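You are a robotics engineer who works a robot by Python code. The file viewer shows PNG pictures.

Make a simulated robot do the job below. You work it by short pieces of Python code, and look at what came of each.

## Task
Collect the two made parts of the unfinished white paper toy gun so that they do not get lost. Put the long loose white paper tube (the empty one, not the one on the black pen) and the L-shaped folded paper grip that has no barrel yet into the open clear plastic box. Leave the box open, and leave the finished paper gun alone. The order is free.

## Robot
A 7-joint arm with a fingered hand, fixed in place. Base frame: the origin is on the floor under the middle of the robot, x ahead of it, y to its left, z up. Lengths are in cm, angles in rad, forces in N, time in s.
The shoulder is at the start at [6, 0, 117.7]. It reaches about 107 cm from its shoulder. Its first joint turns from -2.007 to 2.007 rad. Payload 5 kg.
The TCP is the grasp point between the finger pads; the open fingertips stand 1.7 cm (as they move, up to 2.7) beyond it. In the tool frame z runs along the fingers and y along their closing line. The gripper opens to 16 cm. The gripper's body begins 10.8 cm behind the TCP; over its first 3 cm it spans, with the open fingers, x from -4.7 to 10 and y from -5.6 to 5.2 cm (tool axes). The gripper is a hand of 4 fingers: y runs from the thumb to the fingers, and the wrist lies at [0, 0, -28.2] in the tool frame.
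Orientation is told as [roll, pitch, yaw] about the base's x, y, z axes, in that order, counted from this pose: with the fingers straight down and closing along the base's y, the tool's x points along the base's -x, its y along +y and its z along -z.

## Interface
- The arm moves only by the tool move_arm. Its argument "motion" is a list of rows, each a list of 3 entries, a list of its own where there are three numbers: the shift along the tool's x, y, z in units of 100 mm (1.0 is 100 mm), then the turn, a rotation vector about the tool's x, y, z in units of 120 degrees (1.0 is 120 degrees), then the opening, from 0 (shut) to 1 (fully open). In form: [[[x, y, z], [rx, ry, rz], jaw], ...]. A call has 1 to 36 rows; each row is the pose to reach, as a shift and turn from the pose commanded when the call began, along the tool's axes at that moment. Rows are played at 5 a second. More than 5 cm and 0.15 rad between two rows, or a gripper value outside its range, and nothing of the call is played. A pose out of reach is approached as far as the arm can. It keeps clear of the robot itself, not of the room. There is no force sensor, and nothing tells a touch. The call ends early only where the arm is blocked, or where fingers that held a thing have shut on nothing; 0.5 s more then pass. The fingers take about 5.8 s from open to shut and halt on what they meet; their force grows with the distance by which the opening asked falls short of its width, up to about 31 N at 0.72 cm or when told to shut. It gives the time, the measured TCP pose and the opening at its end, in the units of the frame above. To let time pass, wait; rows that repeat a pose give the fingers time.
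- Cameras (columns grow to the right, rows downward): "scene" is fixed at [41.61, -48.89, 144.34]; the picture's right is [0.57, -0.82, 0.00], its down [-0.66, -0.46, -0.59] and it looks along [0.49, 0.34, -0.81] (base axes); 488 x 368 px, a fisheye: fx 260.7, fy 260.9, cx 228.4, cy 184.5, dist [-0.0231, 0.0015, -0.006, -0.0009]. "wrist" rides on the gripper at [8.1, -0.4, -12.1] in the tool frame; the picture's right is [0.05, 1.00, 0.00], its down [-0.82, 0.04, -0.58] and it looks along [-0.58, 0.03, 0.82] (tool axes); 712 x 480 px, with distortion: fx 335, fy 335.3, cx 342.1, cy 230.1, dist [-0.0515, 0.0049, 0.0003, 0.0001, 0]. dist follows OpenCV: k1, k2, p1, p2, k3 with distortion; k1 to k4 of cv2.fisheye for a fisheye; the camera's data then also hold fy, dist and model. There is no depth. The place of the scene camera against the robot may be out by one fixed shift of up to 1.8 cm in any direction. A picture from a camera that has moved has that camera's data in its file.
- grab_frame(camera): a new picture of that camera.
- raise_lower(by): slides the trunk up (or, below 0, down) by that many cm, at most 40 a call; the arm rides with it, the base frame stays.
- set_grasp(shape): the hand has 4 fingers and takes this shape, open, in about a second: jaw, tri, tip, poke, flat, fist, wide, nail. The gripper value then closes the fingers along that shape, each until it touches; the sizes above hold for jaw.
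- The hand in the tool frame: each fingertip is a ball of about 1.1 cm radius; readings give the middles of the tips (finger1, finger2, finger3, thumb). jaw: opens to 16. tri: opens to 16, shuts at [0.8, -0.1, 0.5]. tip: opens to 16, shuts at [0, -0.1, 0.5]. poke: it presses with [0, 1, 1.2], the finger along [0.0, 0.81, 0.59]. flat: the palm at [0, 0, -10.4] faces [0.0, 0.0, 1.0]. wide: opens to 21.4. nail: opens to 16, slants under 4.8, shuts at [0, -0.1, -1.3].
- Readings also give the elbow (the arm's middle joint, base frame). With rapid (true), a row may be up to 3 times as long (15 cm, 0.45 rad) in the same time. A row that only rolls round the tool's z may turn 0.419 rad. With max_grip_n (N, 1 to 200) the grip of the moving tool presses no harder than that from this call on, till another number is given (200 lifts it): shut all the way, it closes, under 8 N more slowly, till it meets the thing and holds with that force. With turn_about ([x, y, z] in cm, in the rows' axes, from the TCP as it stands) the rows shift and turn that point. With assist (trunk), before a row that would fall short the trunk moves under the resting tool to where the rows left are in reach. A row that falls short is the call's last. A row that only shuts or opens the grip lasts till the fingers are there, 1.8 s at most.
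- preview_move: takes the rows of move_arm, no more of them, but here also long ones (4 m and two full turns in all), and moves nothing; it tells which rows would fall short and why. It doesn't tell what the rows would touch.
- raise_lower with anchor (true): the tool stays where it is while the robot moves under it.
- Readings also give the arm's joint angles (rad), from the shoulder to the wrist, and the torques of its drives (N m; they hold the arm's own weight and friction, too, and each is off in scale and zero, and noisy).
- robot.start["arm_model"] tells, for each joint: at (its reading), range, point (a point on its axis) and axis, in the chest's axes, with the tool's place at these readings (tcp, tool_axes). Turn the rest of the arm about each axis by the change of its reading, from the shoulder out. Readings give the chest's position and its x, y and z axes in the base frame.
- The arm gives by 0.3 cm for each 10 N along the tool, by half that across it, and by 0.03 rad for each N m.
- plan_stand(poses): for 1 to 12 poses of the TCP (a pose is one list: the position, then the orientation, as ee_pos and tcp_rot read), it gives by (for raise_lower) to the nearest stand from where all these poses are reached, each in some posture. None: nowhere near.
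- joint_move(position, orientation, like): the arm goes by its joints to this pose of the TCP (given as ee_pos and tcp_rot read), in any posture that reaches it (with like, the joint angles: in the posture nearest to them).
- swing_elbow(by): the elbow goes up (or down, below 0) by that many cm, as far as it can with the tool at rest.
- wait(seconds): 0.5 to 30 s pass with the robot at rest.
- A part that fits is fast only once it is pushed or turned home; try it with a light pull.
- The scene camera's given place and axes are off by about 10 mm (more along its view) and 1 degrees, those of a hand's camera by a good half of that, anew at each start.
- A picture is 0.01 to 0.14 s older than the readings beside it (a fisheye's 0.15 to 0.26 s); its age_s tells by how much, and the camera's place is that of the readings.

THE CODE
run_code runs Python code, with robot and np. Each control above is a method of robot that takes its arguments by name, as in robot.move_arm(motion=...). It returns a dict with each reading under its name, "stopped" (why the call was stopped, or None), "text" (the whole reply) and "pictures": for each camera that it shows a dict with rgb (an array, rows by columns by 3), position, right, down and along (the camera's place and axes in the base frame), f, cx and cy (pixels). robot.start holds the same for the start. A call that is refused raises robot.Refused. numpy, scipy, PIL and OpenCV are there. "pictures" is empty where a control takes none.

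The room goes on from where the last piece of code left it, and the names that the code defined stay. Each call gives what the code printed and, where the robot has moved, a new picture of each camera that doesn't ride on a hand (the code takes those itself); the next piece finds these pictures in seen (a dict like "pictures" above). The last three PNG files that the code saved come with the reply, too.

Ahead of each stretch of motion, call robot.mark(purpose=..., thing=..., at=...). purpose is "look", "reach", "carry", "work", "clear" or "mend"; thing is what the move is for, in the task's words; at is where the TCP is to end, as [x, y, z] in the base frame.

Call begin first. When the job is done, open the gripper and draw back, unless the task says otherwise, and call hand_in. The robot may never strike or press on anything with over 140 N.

Request:
begin()

```text
The code runs in /workdir/runs/start0.
time_s: 0.0
ee_pos: [60.13, 18.54, 100.69]
tcp_rot: [0.0, 0.0, -0.001]
opening: 15.98
shape: jaw
fingertips: [[2.93, 9.0, 0.71], [-0.05, 8.95, 0.64], [-2.93, 8.97, 0.72], [-0.03, -9.2, 0.41]]
joint angles: [-0.267, 0.538, 0.082, 1.669, -0.349, 1.098, -1.497]
joint torques: [1.06, -24.17, 2.49, -13.01, -0.04, -0.2, 0.01]
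elbow: [28.62, 6.26, 148.83]
trunk travel left (down, up): [-78.6, 20.4]
chest position: [-0.11, 0.14, 117.76]
chest axes: [[1.0, 0.0, -0.0001], [0.0, 1.0, -0.0001], [0.0001, 0.0001, 1.0]]
at 0 s; pictures: scene
```

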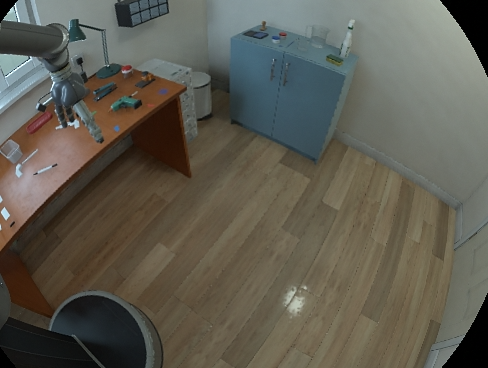

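```python
from PIL import Image
import cv2, os
print(os.getcwd())
print({k:(v if k!='pictures' else list(v)) for k,v in robot.start.items()})
w=robot.grab_frame(camera='wrist'); s=robot.grab_frame(camera='scene')
W0=w['pictures']['wrist']; S0=s['pictures']['scene']
print({k:v for k,v in W0.items() if k!='rgb'})
print({k:v for k,v in S0.items() if k!='rgb'})
Image.fromarray(W0['rgb']).resize((1424,960),Image.LANCZOS).save('w0.png')
Image.fromarray(S0['rgb'][20:280,0:220]).resize((1100,1300),Image.LANCZOS).save('s0.png')
```

```text
/workdir/runs/start0
{'stopped': None, 'text': 'time_s: 0.0\nee_pos: [60.13, 18.54, 100.69]\ntcp_rot: [0.0, 0.0, -0.001]\nopening: 15.98\nshape: jaw\nfingertips: [[2.93, 9.0, 0.71], [-0.05, 8.95, 0.64], [-2.93, 8.97, 0.72], [-0.03, -9.2, 0.41]]\njoint angles: [-0.267, 0.538, 0.082, 1.669, -0.349, 1.098, -1.497]\njoint torques: [1.06, -24.17, 2.49, -13.01, -0.04, -0.2, 0.01]\nelbow: [28.62, 6.26, 148.83]\ntrunk travel left (down, up): [-78.6, 20.4]\nchest position: [-0.11, 0.14, 117.76]\nchest axes: [[1.0, 0.0, -0.0001], [0.0, 1.0, -0.0001], [0.0001, 0.0001, 1.0]]', 'time_s': 0.0, 'ee_pos': [60.13, 18.54, 100.69], 'tcp_rot': [0.0, 0.0, -0.001], 'opening': 15.98, 'shape': 'jaw', 'fingertips': [[2.93, 9.0, 0.71], [-0.05, 8.95, 0.64], [-2.93, 8.97, 0.72], [-0.03, -9.2, 0.41]], 'joint angles': [-0.267, 0.538, 0.082, 1.669, -0.349, 1.098, -1.497], 'joint torques': [1.06, -24.17, 2.49, -13.01, -0.04, -0.2, 0.01], 'elbow': [28.62, 6.26, 148.83], 'trunk travel left (down, up)': [-78.6, 20.4], 'chest position': [-0.11, 0.14, 117.76], 'chest axes': [[1.0, 0.0, -0.0001], [0.0, 1.0, -0.0001], [0.0001, 0.0001, 1.0]], 'pictures': ['scene', 'wrist'], 'arm_model': {'at': [-0.26704, 0.53721, 0.0829, 1.66941, -0.34976, 1.09694, -1.49749], 'range': [[-1.95477, 1.95477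], [-0.31416, 2.70526], [-2.56563, 2.56563], [0.03491, 2.56563], [-2.86234, 2.86234], [-2.86234, 2.86234], [-3.00197, 3.00197]], 'point': [[5.99, -0.01, -9.99], [5.99, -0.01, 0.01], [11.72, 1.55, 9.98], [28.27, 6.42, 31.23], [39.98, 10.73, 26.96], [60.07, 18.51, 11.14], [60.07, 18.51, 4.14]], 'axis': [[0.0001, 0.0001, -1.0], [-0.264, 0.9645, 0.0001], [0.4936, 0.135, 0.8591], [-0.3316, 0.9424, 0.0425], [0.7515, 0.2911, -0.592], [-0.0631, 0.8635, -0.5003], [0.0004, -0.0002, -1.0]], 'slides': [False, False, False, False, False, False, False], 'tcp': [60.08, 18.51, -17.04], 'tool_axes': [[-1.0, 0.0001, -0.0004], [0.0001, 1.0, -0.0002], [0.0004, -0.0002, -1.0]]}}
{'position': array([ 52.08,  18.23, 112.77]), 'right': array([-5.300e-02,  9.986e-01,  1.000e-04]), 'down': array([0.8167, 0.0433, 0.5754]), 'along': array([ 0.5745,  0.0305, -0.8179]), 'f': 335.0, 'cx': 342.1, 'cy': 230.1, 'fy': 335.3, 'dist': array([-0.0515,  0.0049,  0.0003,  0.0001,  0.    ]), 'model': 'radial', 'age_s': 0.02}
{'position': array([ 41.61, -48.89, 144.34]), 'right': array([ 0.5676, -0.8233,  0.    ]), 'down': array([-0.6628, -0.4569, -0.5933]), 'along': array([ 0.4885,  0.3367, -0.805 ]), 'f': 260.7, 'cx': 228.4, 'cy': 184.5, 'fy': 260.9, 'dist': array([-0.0231,  0.0015, -0.006 , -0.0009]), 'model': 'fisheye', 'age_s': 0.198}
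at 0 s; pictures: w0.png, s0.png
```

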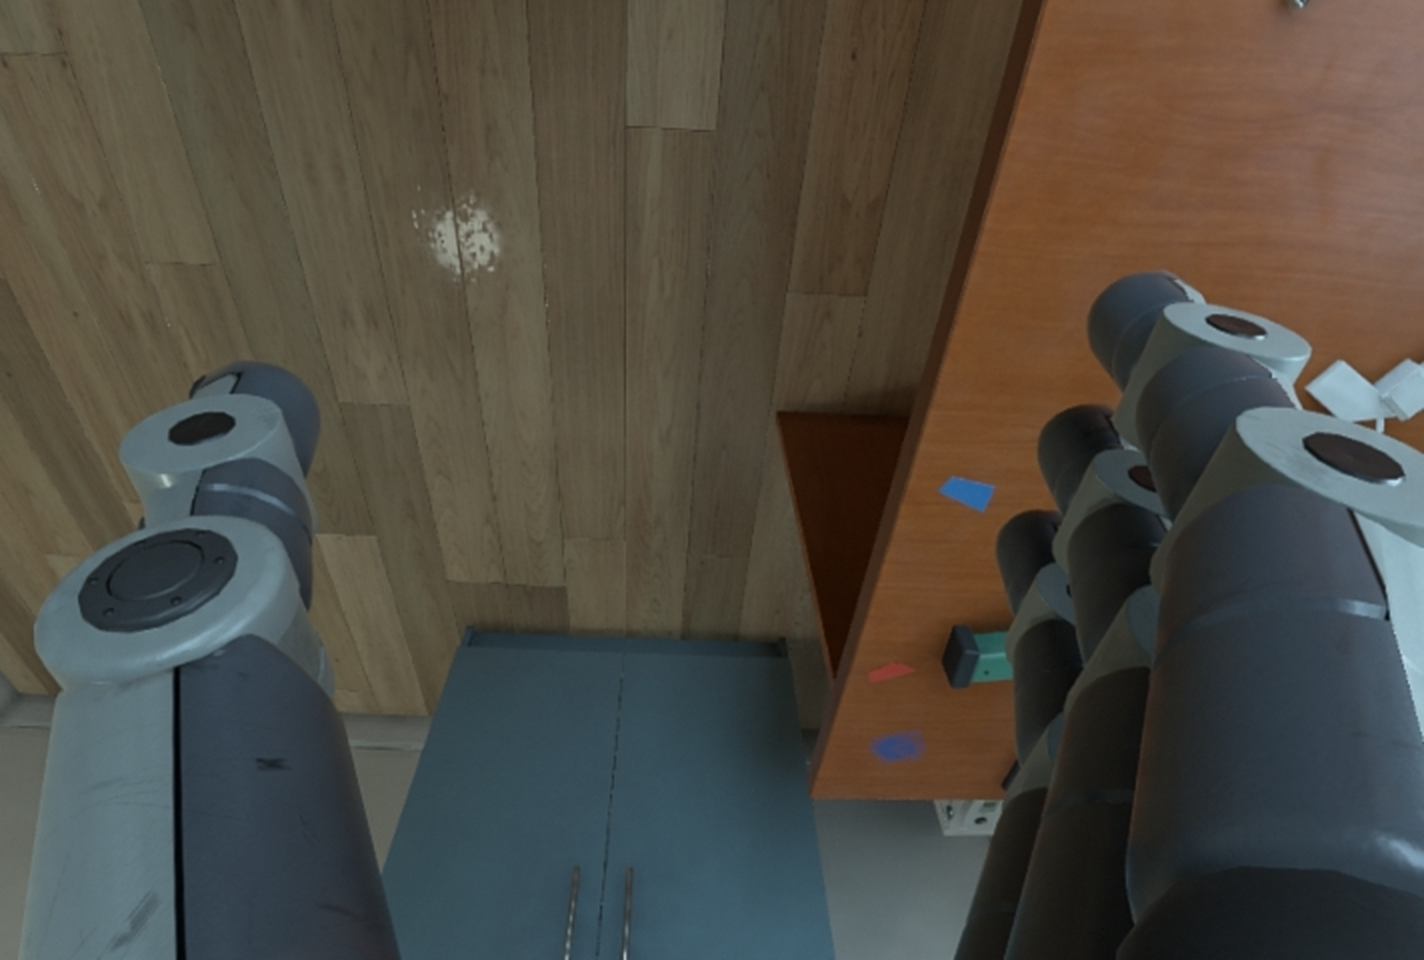

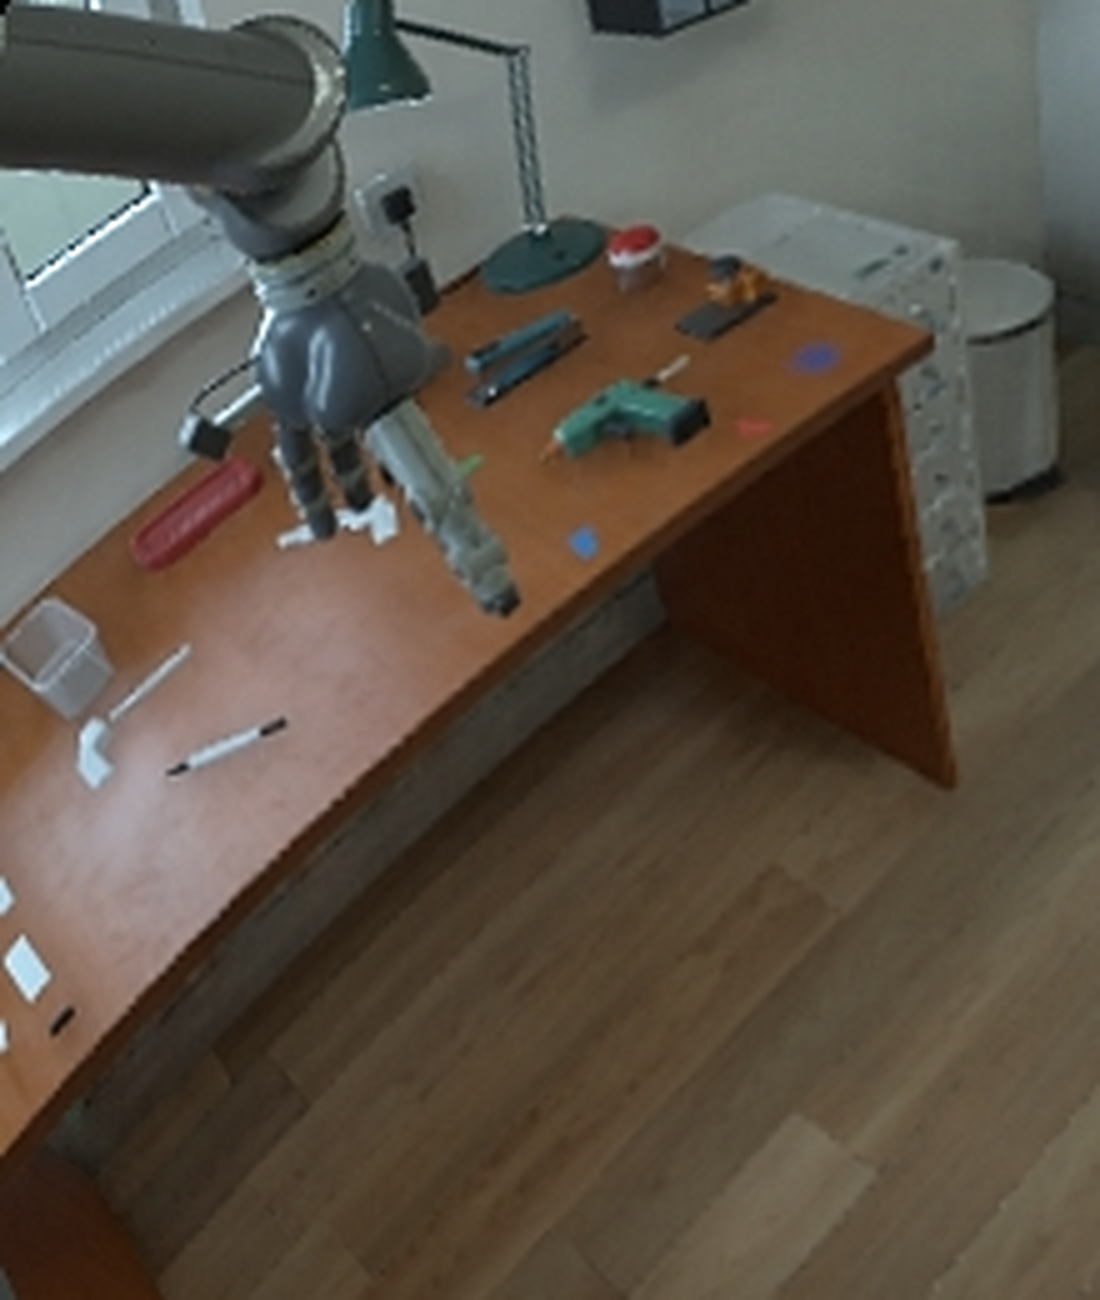

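```python
from scipy.spatial.transform import Rotation as Rot
def K(P): return np.array([[P['f'],0,P['cx']],[0,P.get('fy',P['f']),P['cy']],[0,0,1.]])
def camR(P):
    M=np.stack([P['right'],P['down'],P['along']],1).astype(float)
    u,s,vt=np.linalg.svd(M); return u@vt
def ray(P,uv):
    p=np.array(uv,float).reshape(1,1,2)
    if P['model']=='fisheye': n=cv2.fisheye.undistortPoints(p,K(P),np.array(P['dist'],float))[0,0]
    else: n=cv2.undistortPoints(p,K(P),np.array(P['dist'],float))[0,0]
    d=camR(P)@np.array([n[0],n[1],1.]); return np.array(P['position'],float),d/np.linalg.norm(d)
def onz(P,uv,z):
    o,d=ray(P,uv); return o+d*(z-o[2])/d[2]
def proj(P,X):
    X=np.array(X,float).reshape(-1,3); c=(X-np.array(P['position']))@camR(P)
    if P['model']=='fisheye': r=cv2.fisheye.projectPoints(c.reshape(-1,1,3),np.zeros(3),np.zeros(3),K(P),np.array(P['dist'],float))[0]
    else: r=cv2.projectPoints(c.reshape(-1,1,3),np.zeros(3),np.zeros(3),K(P),np.array(P['dist'],float))[0]
    return r.reshape(-1,2)
def tri(*obs):
    A=np.zeros((3,3));b=np.zeros(3);L=[]
    for P,uv in obs:
        o,d=ray(P,uv);M=np.eye(3)-np.outer(d,d);A+=M;b+=M@o;L.append((M,o))
    x=np.linalg.solve(A,b); return x,[round(float(np.linalg.norm(M@(x-o))),2) for M,o in L]
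def crop(P,x0,y0,x1,y1,s,name,grid=0):
    im=Image.fromarray(P['rgb'][y0:y1,x0:x1]).resize(((x1-x0)*s,(y1-y0)*s),Image.BICUBIC)
    if grid:
        from PIL import ImageDraw
        d=ImageDraw.Draw(im)
        for x in range((x0//grid+1)*grid,x1,grid):
            X=(x-x0+.5)*s; d.line([X,0,X,10],fill='yellow'); d.text((X+2,10),str(x),fill='yellow')
        for y in range((y0//grid+1)*grid,y1,grid):
            Y=(y-y0+.5)*s; d.line([0,Y,10,Y],fill='yellow'); d.text((12,Y-5),str(y),fill='yellow')
    im.save(name)
np.set_printoptions(precision=2,suppress=True)
sp=lambda x,y:(x/5-.5,y/5-.5+20)
wp=lambda x,y:(x/2-.5,y/2-.5)
for n,a,b in [('blue',(584,543),(968,493)),('red',(751,427),(890,672)),('purple',(817,358),(897,747)),('corner',(934,335),(810,797)),('pen end',(284,721),(1298,4))]:
    print(n,tri((S0,sp(*a)),(W0,wp(*b))))
crop(S0,0,125,70,190,16,'s1.png',10)
```

```text
blue (array([83.06, 42.22, 71.42]), [0.05, 0.05])
red (array([103.62,  40.42,  72.24]), [0.4, 0.4])
purple (array([116.48,  44.24,  71.89]), [0.58, 0.58])
corner (array([126.08,  36.22,  72.19]), [0.83, 0.83])
pen end (array([50.55, 48.09, 74.35]), [0.83, 0.83])
at 0 s; pictures: s1.png
```

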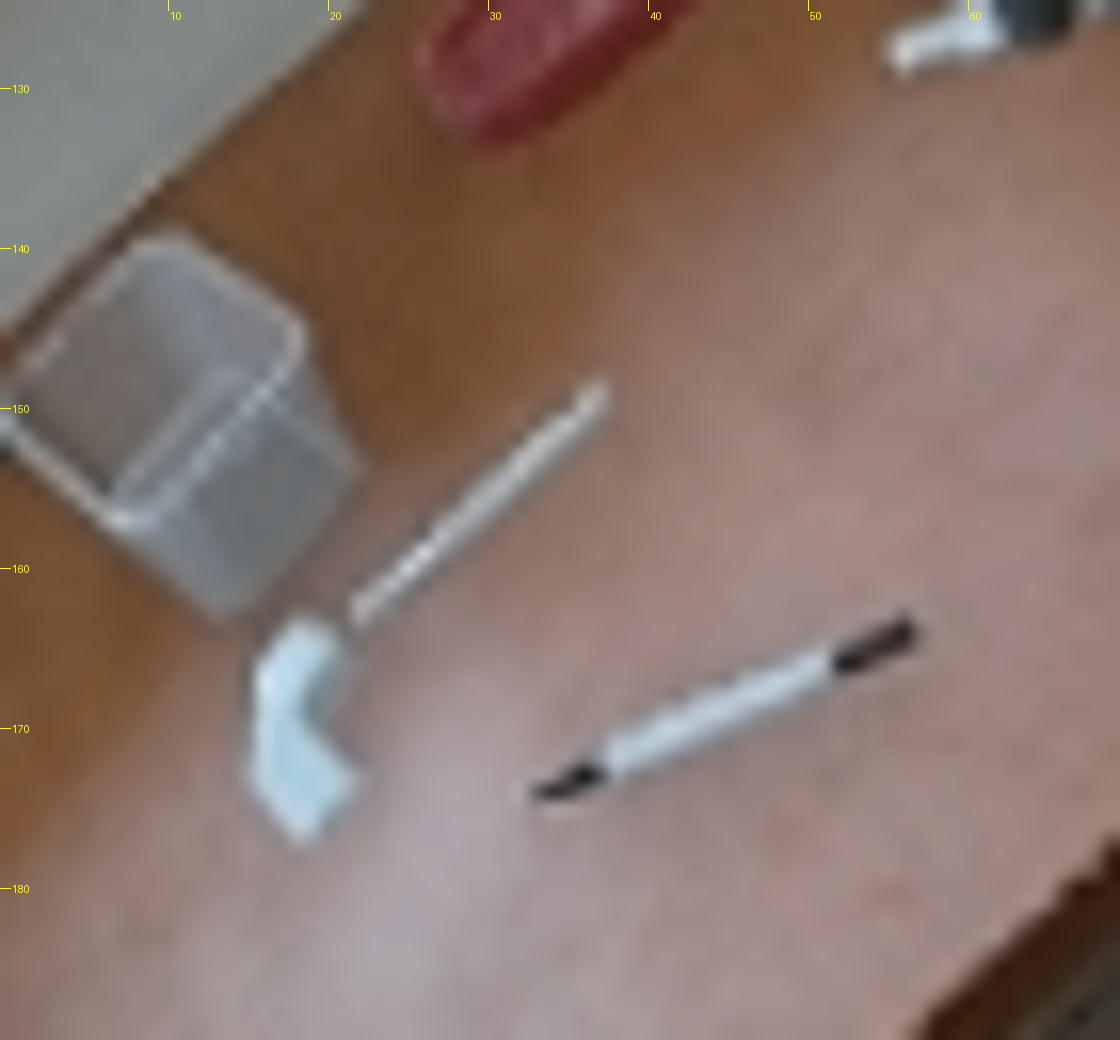

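```python
q=lambda x,y:(x/16-.5,y/16-.5+125)
for n,p,z in [('tubeA',(357,615),73),('tubeB',(603,390),73),('grip top',(310,625),73.5),('grip bend',(265,680),73.5),('grip',(255,780),73.5),('grip bot',(300,835),72.5),('grip r',(355,780),73),('penA',(535,795),73),('penB',(918,628),73),
 ('box b1',(225,620),72.5),('box b2',(362,465),72.5),('box b3',(225,370),72.5)]:
    print(n,onz(S0,q(*p),z))
for z in (78,80,82):
    print(z,[onz(S0,q(*p),z) for p in [(130,525),(305,335),(165,235),(-10,410)]])
for p in [(0,345),(360,0)]: print('back edge',onz(S0,q(*p),72.5))
print(onz(S0,sp(0,1155),72.5),onz(S0,sp(500,650),72.5))
print('red case',onz(S0,sp(145,560),73),onz(S0,sp(255,480),73),'gun',onz(S0,sp(280,540),73),onz(S0,sp(385,535),73))
```

```text
tubeA [38.5  71.24 73.  ]
tubeB [49.35 70.92 73.  ]
grip top [37.03 72.07 73.5 ]
grip bend [34.77 71.59 73.5 ]
grip [32.78 67.57 73.5 ]
grip bot [33.   64.89 72.5 ]
grip r [35.51 64.07 73.  ]
penA [39.89 56.35 73.  ]
penB [51.63 49.03 73.  ]
box b1 [34.55 78.12 72.5 ]
box b2 [41.47 79.23 72.5 ]
box b3 [39.25 91.81 72.5 ]
78 [array([33.9 , 77.68, 78.  ]), array([42.35, 78.81, 78.  ]), array([40.15, 92.52, 78.  ]), array([31.29, 92.19, 78.  ])]
80 [array([34.13, 73.87, 80.  ]), array([42.33, 74.96, 80.  ]), array([40.2 , 88.26, 80.  ]), array([31.6 , 87.93, 80.  ])]
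82 [array([34.36, 70.05, 82.  ]), array([42.31, 71.11, 82.  ]), array([40.24, 84.  , 82.  ]), array([31.91, 83.68, 82.  ])]
back edge [ 32.   107.69  72.5 ]
back edge [ 51.69 108.52  72.5 ]
[ 6.6  37.69 72.5 ] [69.31 36.75 72.5 ]
red case [51.91 93.28 73.  ] [67.75 90.78 73.  ] gun [64.26 75.41 73.  ] [71.67 62.41 73.  ]
at 0 s; pictures: none, as the robot has not moved
```

```python
AM=robot.start['arm_model']
R0=np.diag([-1.,1,-1])
def rpy2R(r): return Rot.from_euler('xyz',r).as_matrix()@R0
def R2rpy(R): return Rot.from_matrix(R@R0.T).as_euler('xyz')
def fk(qj,chest=(0,0,117.76)):
    R=np.eye(3);t=np.zeros(3);pts=[]
    for i in range(7):
        a=np.array(AM['axis'][i]);a/=np.linalg.norm(a);p=np.array(AM['point'][i])
        pts.append(R@p+t+chest)
        Ri=Rot.from_rotvec(a*(qj[i]-AM['at'][i])).as_matrix()
        t=t+R@(p-Ri@p);R=R@Ri
    return R@np.array(AM['tcp'])+t+chest,R@np.array(AM['tool_axes']).T,np.array(pts)
for e in (0.035,0.1,0.2,0.3,0.4,0.5,0.7):
    qq=list(AM['at']);qq[3]=e;_,_,pts=fk(qq);print(e,np.linalg.norm(pts[5]-pts[1]))
def Rtool(yaw,pitch=0,roll=0):
    # yaw about base z; pitch about tool y (+: fingers swing to tool +x); roll about tool x
    return Rot.from_euler('z',yaw,degrees=True).as_matrix()@R0@Rot.from_euler('x',roll,degrees=True).as_matrix()@Rot.from_euler('y',pitch,degrees=True).as_matrix()
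for name,p,R in [('tube0',[44,71,74],Rtool(180,0)),('tube15',[44,71,74],Rtool(180,15)),('tube25',[44,71,74],Rtool(180,25)),('box30',[37,85,76],Rtool(-85,30)),('box40',[37,85,76],Rtool(-85,40)),('grip',[34,67,74],Rtool(-85,0))]:
    r=robot.plan_stand(poses=[list(p)+list(map(float,R2rpy(R)))])
    print(name,R[:,2],r['text'])
print(onz(S0,(105,335),45),onz(S0,(105,335),25))
```

```text
0.035 78.12557359454166
0.1 78.2971605349179
0.2 78.39964046048844
0.3 78.30617436713341
0.4 78.01699591540958
0.5 77.53282803831894
0.7 75.98485006805488
tube0 [ 0.  0. -1.] by: None
tube15 [ 0.26 -0.   -0.97] by: None
tube25 [ 0.42 -0.   -0.91] by: None
box30 [-0.04  0.5  -0.87] by: None
box40 [-0.06  0.64 -0.77] by: -20.0
grip [ 0.  0. -1.] by: -10.0
[14.7  -9.06 45.  ] [ 9.29 -1.05 25.  ]
at 0 s; pictures: scene
```

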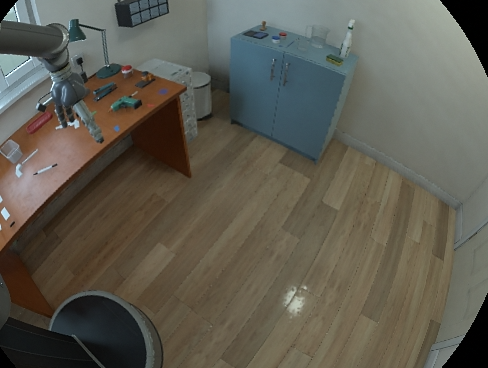

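```python
def rel(p0,Rc,p,R,j):
    return [list(map(float,Rc.T@(np.array(p)-p0)/10)),list(map(float,Rot.from_matrix(Rc.T@R).as_rotvec()/np.radians(120))),float(j)]
cur_p=np.array(robot.start['ee_pos']);cur_R=rpy2R(robot.start['tcp_rot'])
for d in (72,74,75,76,77,78,79):
    a=np.radians(30)
    p=[6+d*np.cos(a),d*np.sin(a),117.76-28.2]
    r=robot.preview_move(motion=[rel(cur_p,cur_R,p,cur_R,1)])
    print(d,r['text'])
```

```text
72 every row is in reach
fingertips at the last pose, as now bent (base frame): [[65.3, 45.0, 88.9], [68.3, 45.0, 88.9], [71.3, 45.0, 88.9], [68.3, 26.8, 89.2]]
74 every row is in reach
fingertips at the last pose, as now bent (base frame): [[67.0, 46.0, 88.9], [70.0, 46.0, 88.9], [73.0, 46.0, 88.9], [70.0, 27.8, 89.2]]
75 every row is in reach
fingertips at the last pose, as now bent (base frame): [[67.9, 46.5, 88.9], [70.9, 46.5, 88.9], [73.9, 46.5, 88.9], [70.9, 28.3, 89.2]]
76 every row is in reach
fingertips at the last pose, as now bent (base frame): [[68.8, 47.0, 88.9], [71.8, 47.0, 88.9], [74.8, 47.0, 88.9], [71.8, 28.8, 89.2]]
77 every row is in reach
fingertips at the last pose, as now bent (base frame): [[69.6, 47.5, 88.9], [72.6, 47.5, 88.9], [75.6, 47.5, 88.9], [72.6, 29.3, 89.2]]
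78 every row is in reach
fingertips at the last pose, as now bent (base frame): [[70.5, 48.0, 88.9], [73.5, 48.0, 88.9], [76.5, 48.0, 88.9], [73.5, 29.8, 89.2]]
79 would fall short: row 1 (row 1: the arm is stretched; short by 0.3 cm and 0.0 rad; no clear posture reaches the last pose from here; it does with the tool turned by [0.192, -0.192, 0.0] rad about the base axes; with assist the robot looks for a place from which the rows are in reach)
fingertips at the last pose, as now bent (base frame): [[71.4, 48.5, 88.9], [74.4, 48.5, 88.9], [77.4, 48.5, 88.9], [74.4, 30.3, 89.2]]
at 0 s; pictures: scene
```

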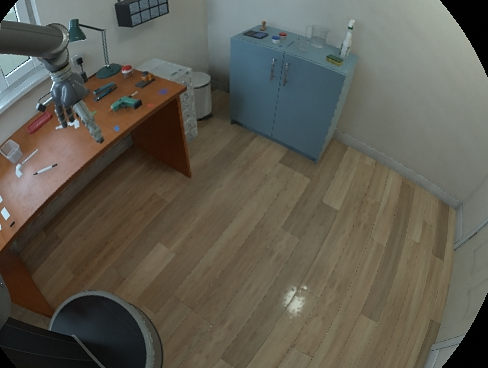

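```python
robot.mark(purpose='reach',thing='long loose white paper tube',at=[44,71,74])
r=robot.set_grasp(shape='nail');print(r['text'])
r=robot.raise_lower(by=-15);print(r['text'])
last=r
W1=robot.grab_frame(camera='wrist')['pictures']['wrist']
Image.fromarray(W1['rgb']).save('w1.png')
```

```text
time_s: 0.9
ee_pos: [60.13, 18.54, 100.69]
tcp_rot: [0.0, 0.0, -0.001]
opening: 15.98
shape: nail
fingertips: [[3.07, 12.45, -1.37], [-0.05, 8.95, 0.64], [-2.93, 12.46, -1.4], [0.01, -9.28, 0.45]]
joint angles: [-0.267, 0.538, 0.084, 1.669, -0.349, 1.096, -1.497]
joint torques: [1.03, -24.23, 2.58, -13.06, -0.01, -0.23, 0.04]
elbow: [28.62, 6.26, 148.83]
trunk travel left (down, up): [-78.6, 20.4]
chest position: [-0.11, 0.14, 117.76]
chest axes: [[1.0, 0.0, -0.0001], [0.0, 1.0, -0.0001], [0.0001, 0.0001, 1.0]]
time_s: 3.3
ee_pos: [60.01, 18.5, 85.56]
tcp_rot: [0.0, 0.0, -0.001]
opening: 15.98
shape: nail
fingertips: [[2.97, 12.42, -1.28], [-0.05, 8.95, 0.64], [-3.03, 12.35, -1.28], [0.01, -9.28, 0.45]]
joint angles: [-0.265, 0.538, 0.086, 1.67, -0.351, 1.094, -1.496]
joint torques: [0.8, -23.97, 2.67, -13.47, -0.02, -0.12, 0.09]
elbow: [28.34, 6.54, 133.9]
trunk travel left (down, up): [-63.6, 35.4]
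chest position: [-0.05, 0.03, 102.73]
chest axes: [[1.0, 0.0, -0.0001], [0.0, 1.0, -0.0002], [0.0001, 0.0002, 1.0]]
at 3 s; pictures: scene, w1.png
```

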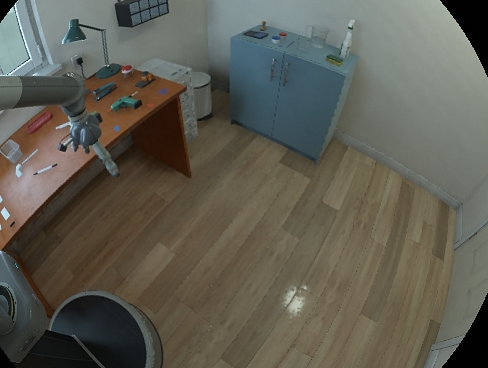

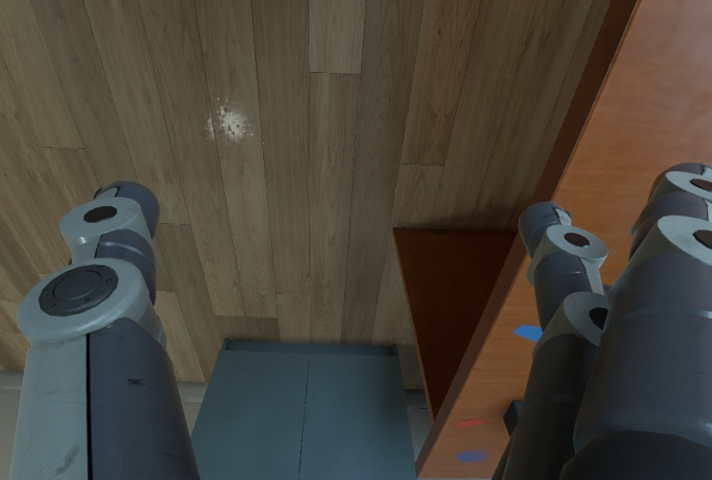

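```python
from scipy.spatial.transform import Slerp
def state(r): return np.array(r['ee_pos'],float),rpy2R(r['tcp_rot'])
def wristd(p,R,sz=None):
    sz=sz or last['chest position'][2]
    return np.linalg.norm(np.array(p)-28.2*R[:,2]-np.array([6,0,sz]))
def line(p0,Ra,p1,Rb,j0,j1,n=None,step=3.5,astep=0.13,ease=True):
    p1=np.array(p1,float)
    rv=Rot.from_matrix(Ra.T@Rb).as_rotvec()
    if n is None: n=int(np.ceil(max(np.linalg.norm(p1-p0)/step,np.linalg.norm(rv)/astep,1)))+(2 if ease else 0)
    w=np.ones(n)
    if ease and n>=5: w[[0,-1]]=.35;w[[1,-2]]=.7
    s=np.cumsum(w)/w.sum()
    return [(p0+(p1-p0)*t,Ra@Rot.from_rotvec(rv*t).as_matrix(),j0+(j1-j0)*t) for t in s]
def rows(path):
    p0,Rc=state(last); return [rel(p0,Rc,p,R,j) for p,R,j in path]
p0,Rc=state(last)
n=25
w=np.ones(n);w[[0,-1]]=.35;w[[1,-2]]=.7;s=np.cumsum(w)/w.sum()
pA=np.array([47,59,86.])
path=[(p0+(pA-p0)*t,Rtool(-175*t,12*t),1+(0.2-1)*(i+1)/n) for i,t in enumerate(s)]
print(robot.preview_move(motion=rows(path))['text'])
print(robot.preview_move(motion=rows(path+[(np.array([43,71,81.]),Rtool(-180,20),.2),(np.array([43,71,73.]),Rtool(-180,20),.2)]))['text'])
print(wristd([43,71,73],Rtool(-180,20)))
```

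```text
every row is in reach
fingertips at the last pose, as now bent (base frame): [[50.8, 47.0, 88.0], [48.0, 50.1, 85.4], [44.9, 46.5, 86.8], [46.3, 68.3, 85.7]]
every row is in reach
fingertips at the last pose, as now bent (base frame): [[45.4, 58.7, 75.4], [43.3, 62.0, 72.5], [39.8, 58.7, 73.3], [43.2, 80.3, 72.7]]
76.15599116134965
at 3 s; pictures: scene
```

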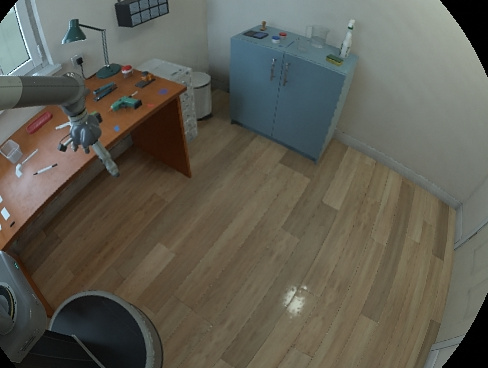

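```python
def go(path,**kw):
    global last
    r=robot.move_arm(motion=rows(path),**kw); last=r; print(r['text']); return r
def shot(name):
    P=robot.grab_frame(camera='wrist')['pictures']['wrist']; P['ee']=state(last)
    Image.fromarray(P['rgb']).resize((1424,960),Image.LANCZOS).save(name+'.png'); return P
r=go(path)
W2=shot('w2')
```

```text
time_s: 8.8
ee_pos: [47.0, 59.03, 86.09]
tcp_rot: [0.003, 0.208, -3.052]
opening: 3.5
shape: nail
fingertips: [[2.94, 12.0, -0.97], [0.02, 2.51, -1.33], [-3.05, 12.19, -1.34], [-0.02, -3.14, -1.37]]
joint angles: [-1.372, 0.904, -0.635, 1.176, 0.028, 1.244, 1.948]
joint torques: [1.24, -30.15, -4.53, -12.87, -0.33, -0.6, -0.02]
elbow: [14.71, 31.23, 123.86]
joints allow a turn about the tool's z of: [1.92, -5.411]
trunk travel left (down, up): [-63.6, 35.4]
chest position: [0.11, 0.2, 102.74]
chest axes: [[1.0, 0.0, -0.0001], [0.0, 1.0, -0.0004], [0.0001, 0.0004, 1.0]]
at 9 s; pictures: scene, w2.png
```

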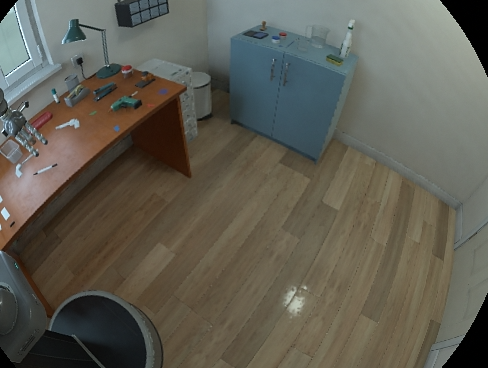

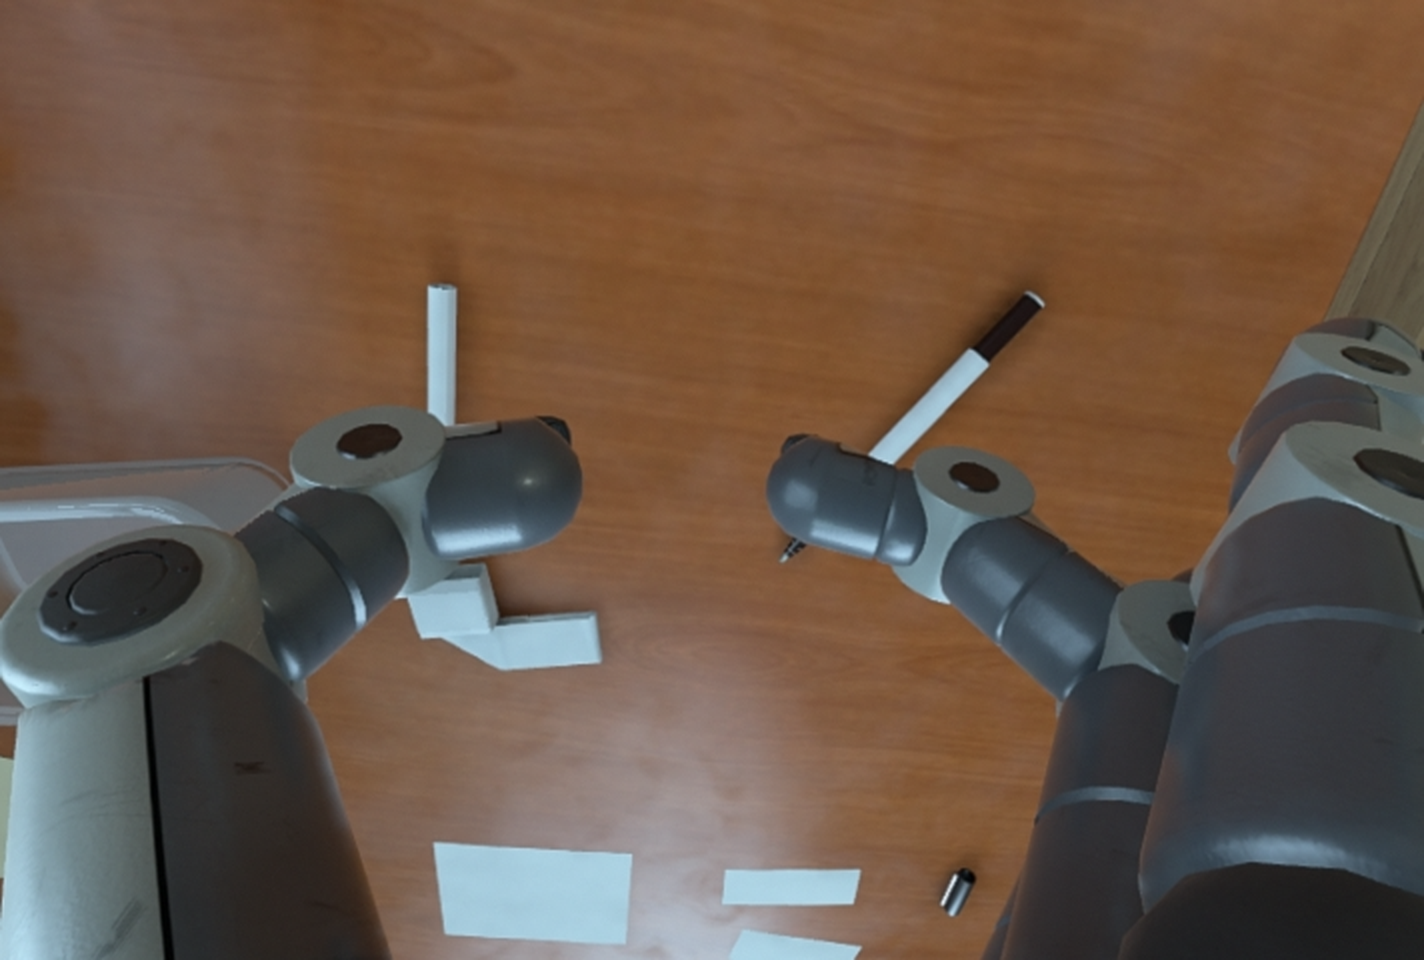

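```python
S2=seen['scene']
print('blue W0/W1',tri((W0,wp(968,493)),(W1,(529,332.5))))
print('purple W0/W1',tri((W0,wp(897,747)),(W1,(471,457))))
print('pen end',tri((W0,wp(1298,6)),(W2,wp(1035,298))), tri((S0,q(918,628)),(W2,wp(1035,298))))
print('tube end',tri((S0,q(603,390)),(W2,wp(442,287))))
print('pen tip',tri((S0,q(530,797)),(W2,wp(781,562))))
for z in (72,73,74,75):
    print(z,'tube',onz(W2,wp(428,289),z+.5),onz(W2,wp(457,289),z+.5),onz(W2,wp(441,415),z+.5),'grip',onz(W2,wp(597,612),z+.5),onz(W2,wp(601,662),z+.5),onz(W2,wp(502,670),z+.5),onz(W2,wp(420,638),z+1),onz(W2,wp(485,563),z))
def tool_on_x(P,uv,x):
    o,d=ray(P,uv);p,R=P['ee'];o=R.T@(o-p);d=R.T@d;return o+d*(x-o[0])/d[0]
for n,uv,x in [('th DIP',(370,441),1.2),('th PIP',(120,590),1.4),('th DIP out',(290,460),1.1),('th PIP out',(0,650),1.3),('f DIP',(973,477),1.1),('f DIP out',(1035,490),1.1),('f PIP',(1195,630),1.2),('th nail',(560,418),0),('f nail',(790,436),0),('th in',(582,480),0),('f in',(767,487),0)]:
    print(n,tool_on_x(W2,wp(*uv),x))
crop(S2,0,85,90,185,12,'s2.png',10)
crop(W2,0,130,320,400,4,'w2c.png',20)
```

```text
blue W0/W1 (array([79.99, 39.61, 75.6 ]), [0.2, 0.2])
purple W0/W1 (array([110.03,  41.61,  76.57]), [0.12, 0.12])
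pen end (array([50.15, 47.03, 76.3 ]), [0.17, 0.17]) (array([50.78, 46.29, 75.06]), [0.57, 0.57])
tube end (array([48.42, 67.55, 75.29]), [0.75, 0.75])
pen tip (array([39.09, 53.51, 75.51]), [0.82, 0.82])
72 tube [46.97 69.22 72.5 ] [47.11 68.07 72.5 ] [41.68 68.71 72.5 ] grip [32.41 61.22 72.5 ] [29.36 60.76 72.5 ] [28.17 65.74 72.5 ] [30.06 69.69 73.  ] [34.17 66.82 72.  ]
73 tube [47.17 68.88 73.5 ] [47.31 67.77 73.5 ] [42.08 68.39 73.5 ] grip [33.15 61.17 73.5 ] [30.22 60.73 73.5 ] [29.07 65.53 73.5 ] [30.91 69.33 74.  ] [34.83 66.57 73.  ]
74 tube [47.38 68.54 74.5 ] [47.51 67.48 74.5 ] [42.48 68.07 74.5 ] grip [33.89 61.13 74.5 ] [31.07 60.71 74.5 ] [29.97 65.32 74.5 ] [31.75 68.97 75.  ] [35.49 66.32 74.  ]
75 tube [47.58 68.2  75.5 ] [47.71 67.18 75.5 ] [42.88 67.75 75.5 ] grip [34.63 61.08 75.5 ] [31.92 60.68 75.5 ] [30.86 65.11 75.5 ] [32.59 68.6  76.  ] [36.16 66.08 75.  ]
th DIP [ 1.2  -5.9  -1.89]
th PIP [ 1.4  -7.75 -5.95]
th DIP out [ 1.1  -7.16 -2.44]
th PIP out [ 1.3  -8.69 -6.95]
f DIP [ 1.1   5.27 -2.12]
f DIP out [ 1.1   6.33 -2.45]
f PIP [ 1.2   7.25 -5.82]
th nail [ 0.   -2.93  1.08]
f nail [0.   2.34 0.73]
th in [ 0.   -2.13 -1.24]
f in [ 0.    1.62 -1.22]
at 9 s; pictures: s2.png, w2c.png
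```

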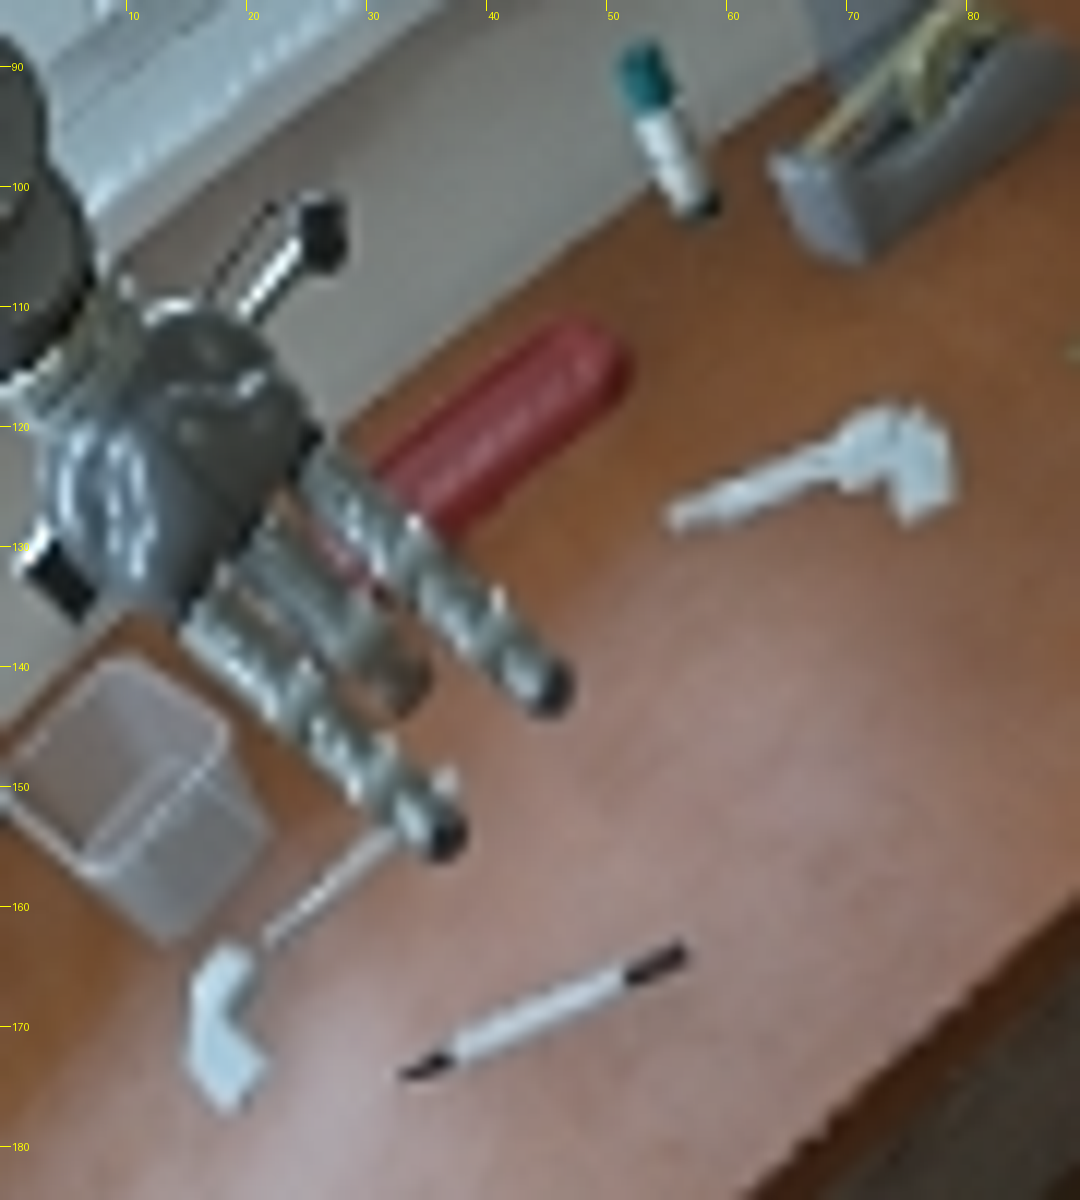

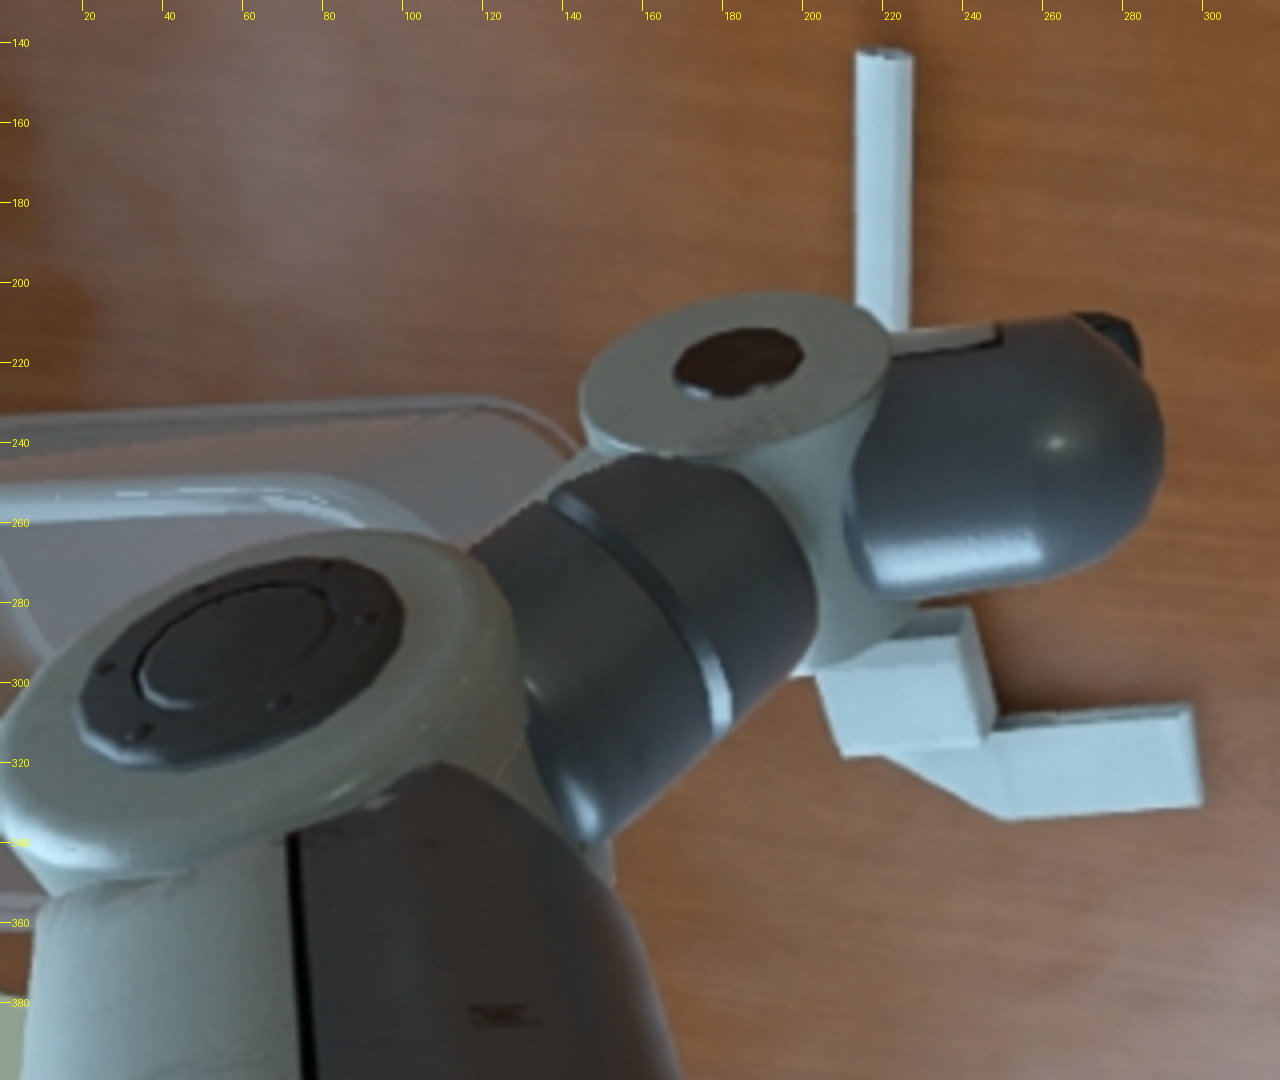

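```python
robot.mark(purpose='reach',thing='long loose white paper tube',at=[44,67.7,75.7])
p0,Rc=state(last)
pB=[44.0,67.6,82.5];RB=Rtool(-180,7)
print(wristd(pB,RB))
path=line(p0,Rc,pB,RB,.2,.135,step=2.5)
pv=robot.preview_move(motion=rows(path))['text'];print(pv)
if pv.startswith('every'):
    go(path); W3=shot('w3')
```

```text
76.31801923172573
every row is in reach
fingertips at the last pose, as now bent (base frame): [[46.9, 55.6, 83.9], [43.9, 65.1, 83.8], [40.9, 55.4, 83.4], [43.9, 70.8, 83.9]]
time_s: 10.5
ee_pos: [43.89, 67.56, 82.48]
tcp_rot: [-0.003, 0.125, 3.139]
opening: 2.12
shape: nail
fingertips: [[3.03, 11.91, -1.01], [0.0, 2.01, -1.22], [-3.02, 12.42, -1.39], [0.01, -2.38, -1.49]]
joint angles: [-1.292, 1.18, -0.602, 0.682, 0.003, 1.557, 2.056]
joint torques: [0.8, -34.32, -2.83, -12.75, -0.31, -0.45, -0.04]
elbow: [18.37, 34.88, 114.72]
joints allow a turn about the tool's z of: [1.047, -5.236]
trunk travel left (down, up): [-63.6, 35.4]
chest position: [0.12, 0.19, 102.74]
chest axes: [[1.0, 0.0, -0.0002], [0.0, 1.0, -0.0003], [0.0002, 0.0003, 1.0]]
at 10 s; pictures: scene, w3.png
```

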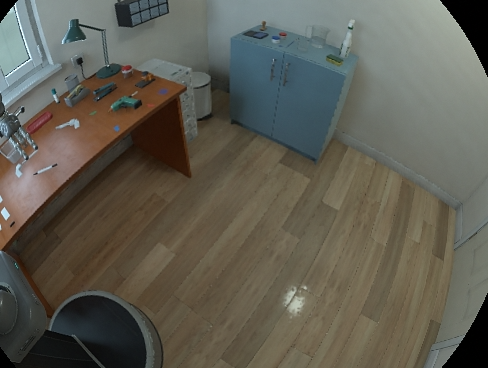

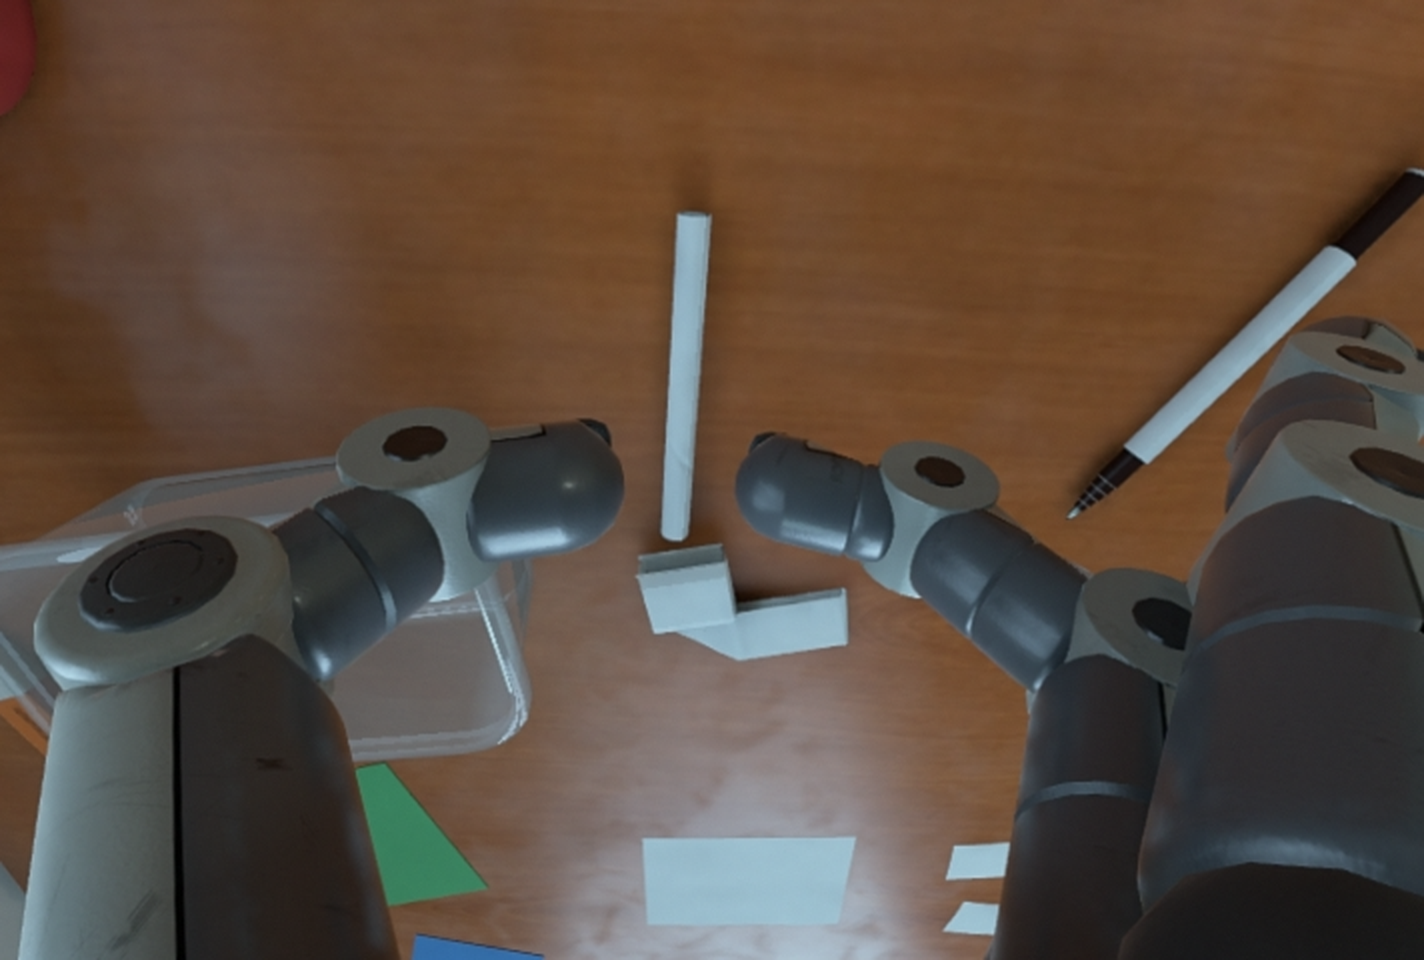

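```python
S3=seen['scene']
pairs={'tube end':((442.5,287),(694,214)),'pen tip':((781,562),(1069,518)),'pen sleeve':((981,357),(1343,254)),
'paper1':((433,842),(642,839)),'paper2':((632,854),(856,837)),'paper3':((626,943),(839,923)),'paper4':((445,934),(648,924)),'strip':((725,870),(953,846)),'strip2':((722,904),(946,880)),
'h1':((596,612),(845,589)),'h2':((601,662),(847,644)),'h3':((502,670),(738,660)),'b1':((421,638),(654,633)),'b2':((491,632),(732,622)),'b3':((480,577),(724,562)),'b3low':((485,563),(721,545))}
for k,(a,b) in pairs.items(): print(k,tri((W2,wp(*a)),(W3,wp(*b))))
for P in (W2,W3): print(P['position'],P['along'],P['age_s'])
p,R=W3['ee']
for t in last['fingertips']: print(t,proj(W3,p+R@np.array(t)))
crop(W3,280,190,440,350,8,'a.png',10)
crop(W3,0,210,290,400,5,'b.png',20)
crop(S3,0,95,70,185,12,'c.png',10)
```

```text
tube end (array([47.83, 67.51, 76.06]), [0.01, 0.01])
pen tip (array([38.59, 53.84, 76.26]), [0.02, 0.02])
pen sleeve (array([48.03, 48.3 , 76.26]), [0.04, 0.04])
paper1 (array([19.3 , 68.37, 76.07]), [0.06, 0.06])
paper2 (array([19.85, 58.  , 76.08]), [0.04, 0.04])
paper3 (array([12.29, 57.57, 76.26]), [0.06, 0.06])
paper4 (array([11.41, 67.91, 76.07]), [0.04, 0.04])
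strip (array([19.02, 52.92, 75.99]), [0.04, 0.04])
strip2 (array([16.4 , 52.67, 76.19]), [0.06, 0.06])
h1 (array([34.89, 61.11, 75.9 ]), [0.03, 0.03])
h2 (array([32.43, 60.67, 76.16]), [0.05, 0.05])
h3 (array([31.77, 64.89, 76.55]), [0.03, 0.03])
b1 (array([33.52, 68.16, 77.12]), [0.03, 0.03])
b2 (array([33.99, 65.33, 76.88]), [0.05, 0.05])
b3 (array([36.61, 65.83, 76.8 ]), [0.05, 0.05])
b3low (array([36.63, 65.89, 75.81]), [0.05, 0.05])
[52.48 60.02 99.56] [-0.39 -0.07 -0.92] 0.025
[50.52 67.96 95.59] [-0.47 -0.03 -0.88] 0.028
[3.03, 11.91, -1.01] [[651.71 186.45]]
[0.0, 2.01, -1.22] [[391.33 240.95]]
[-3.02, 12.42, -1.39] [[595.61 301.85]]
[0.01, -2.38, -1.49] [[283.22 240.09]]
at 10 s; pictures: a.png, b.png, c.png
```

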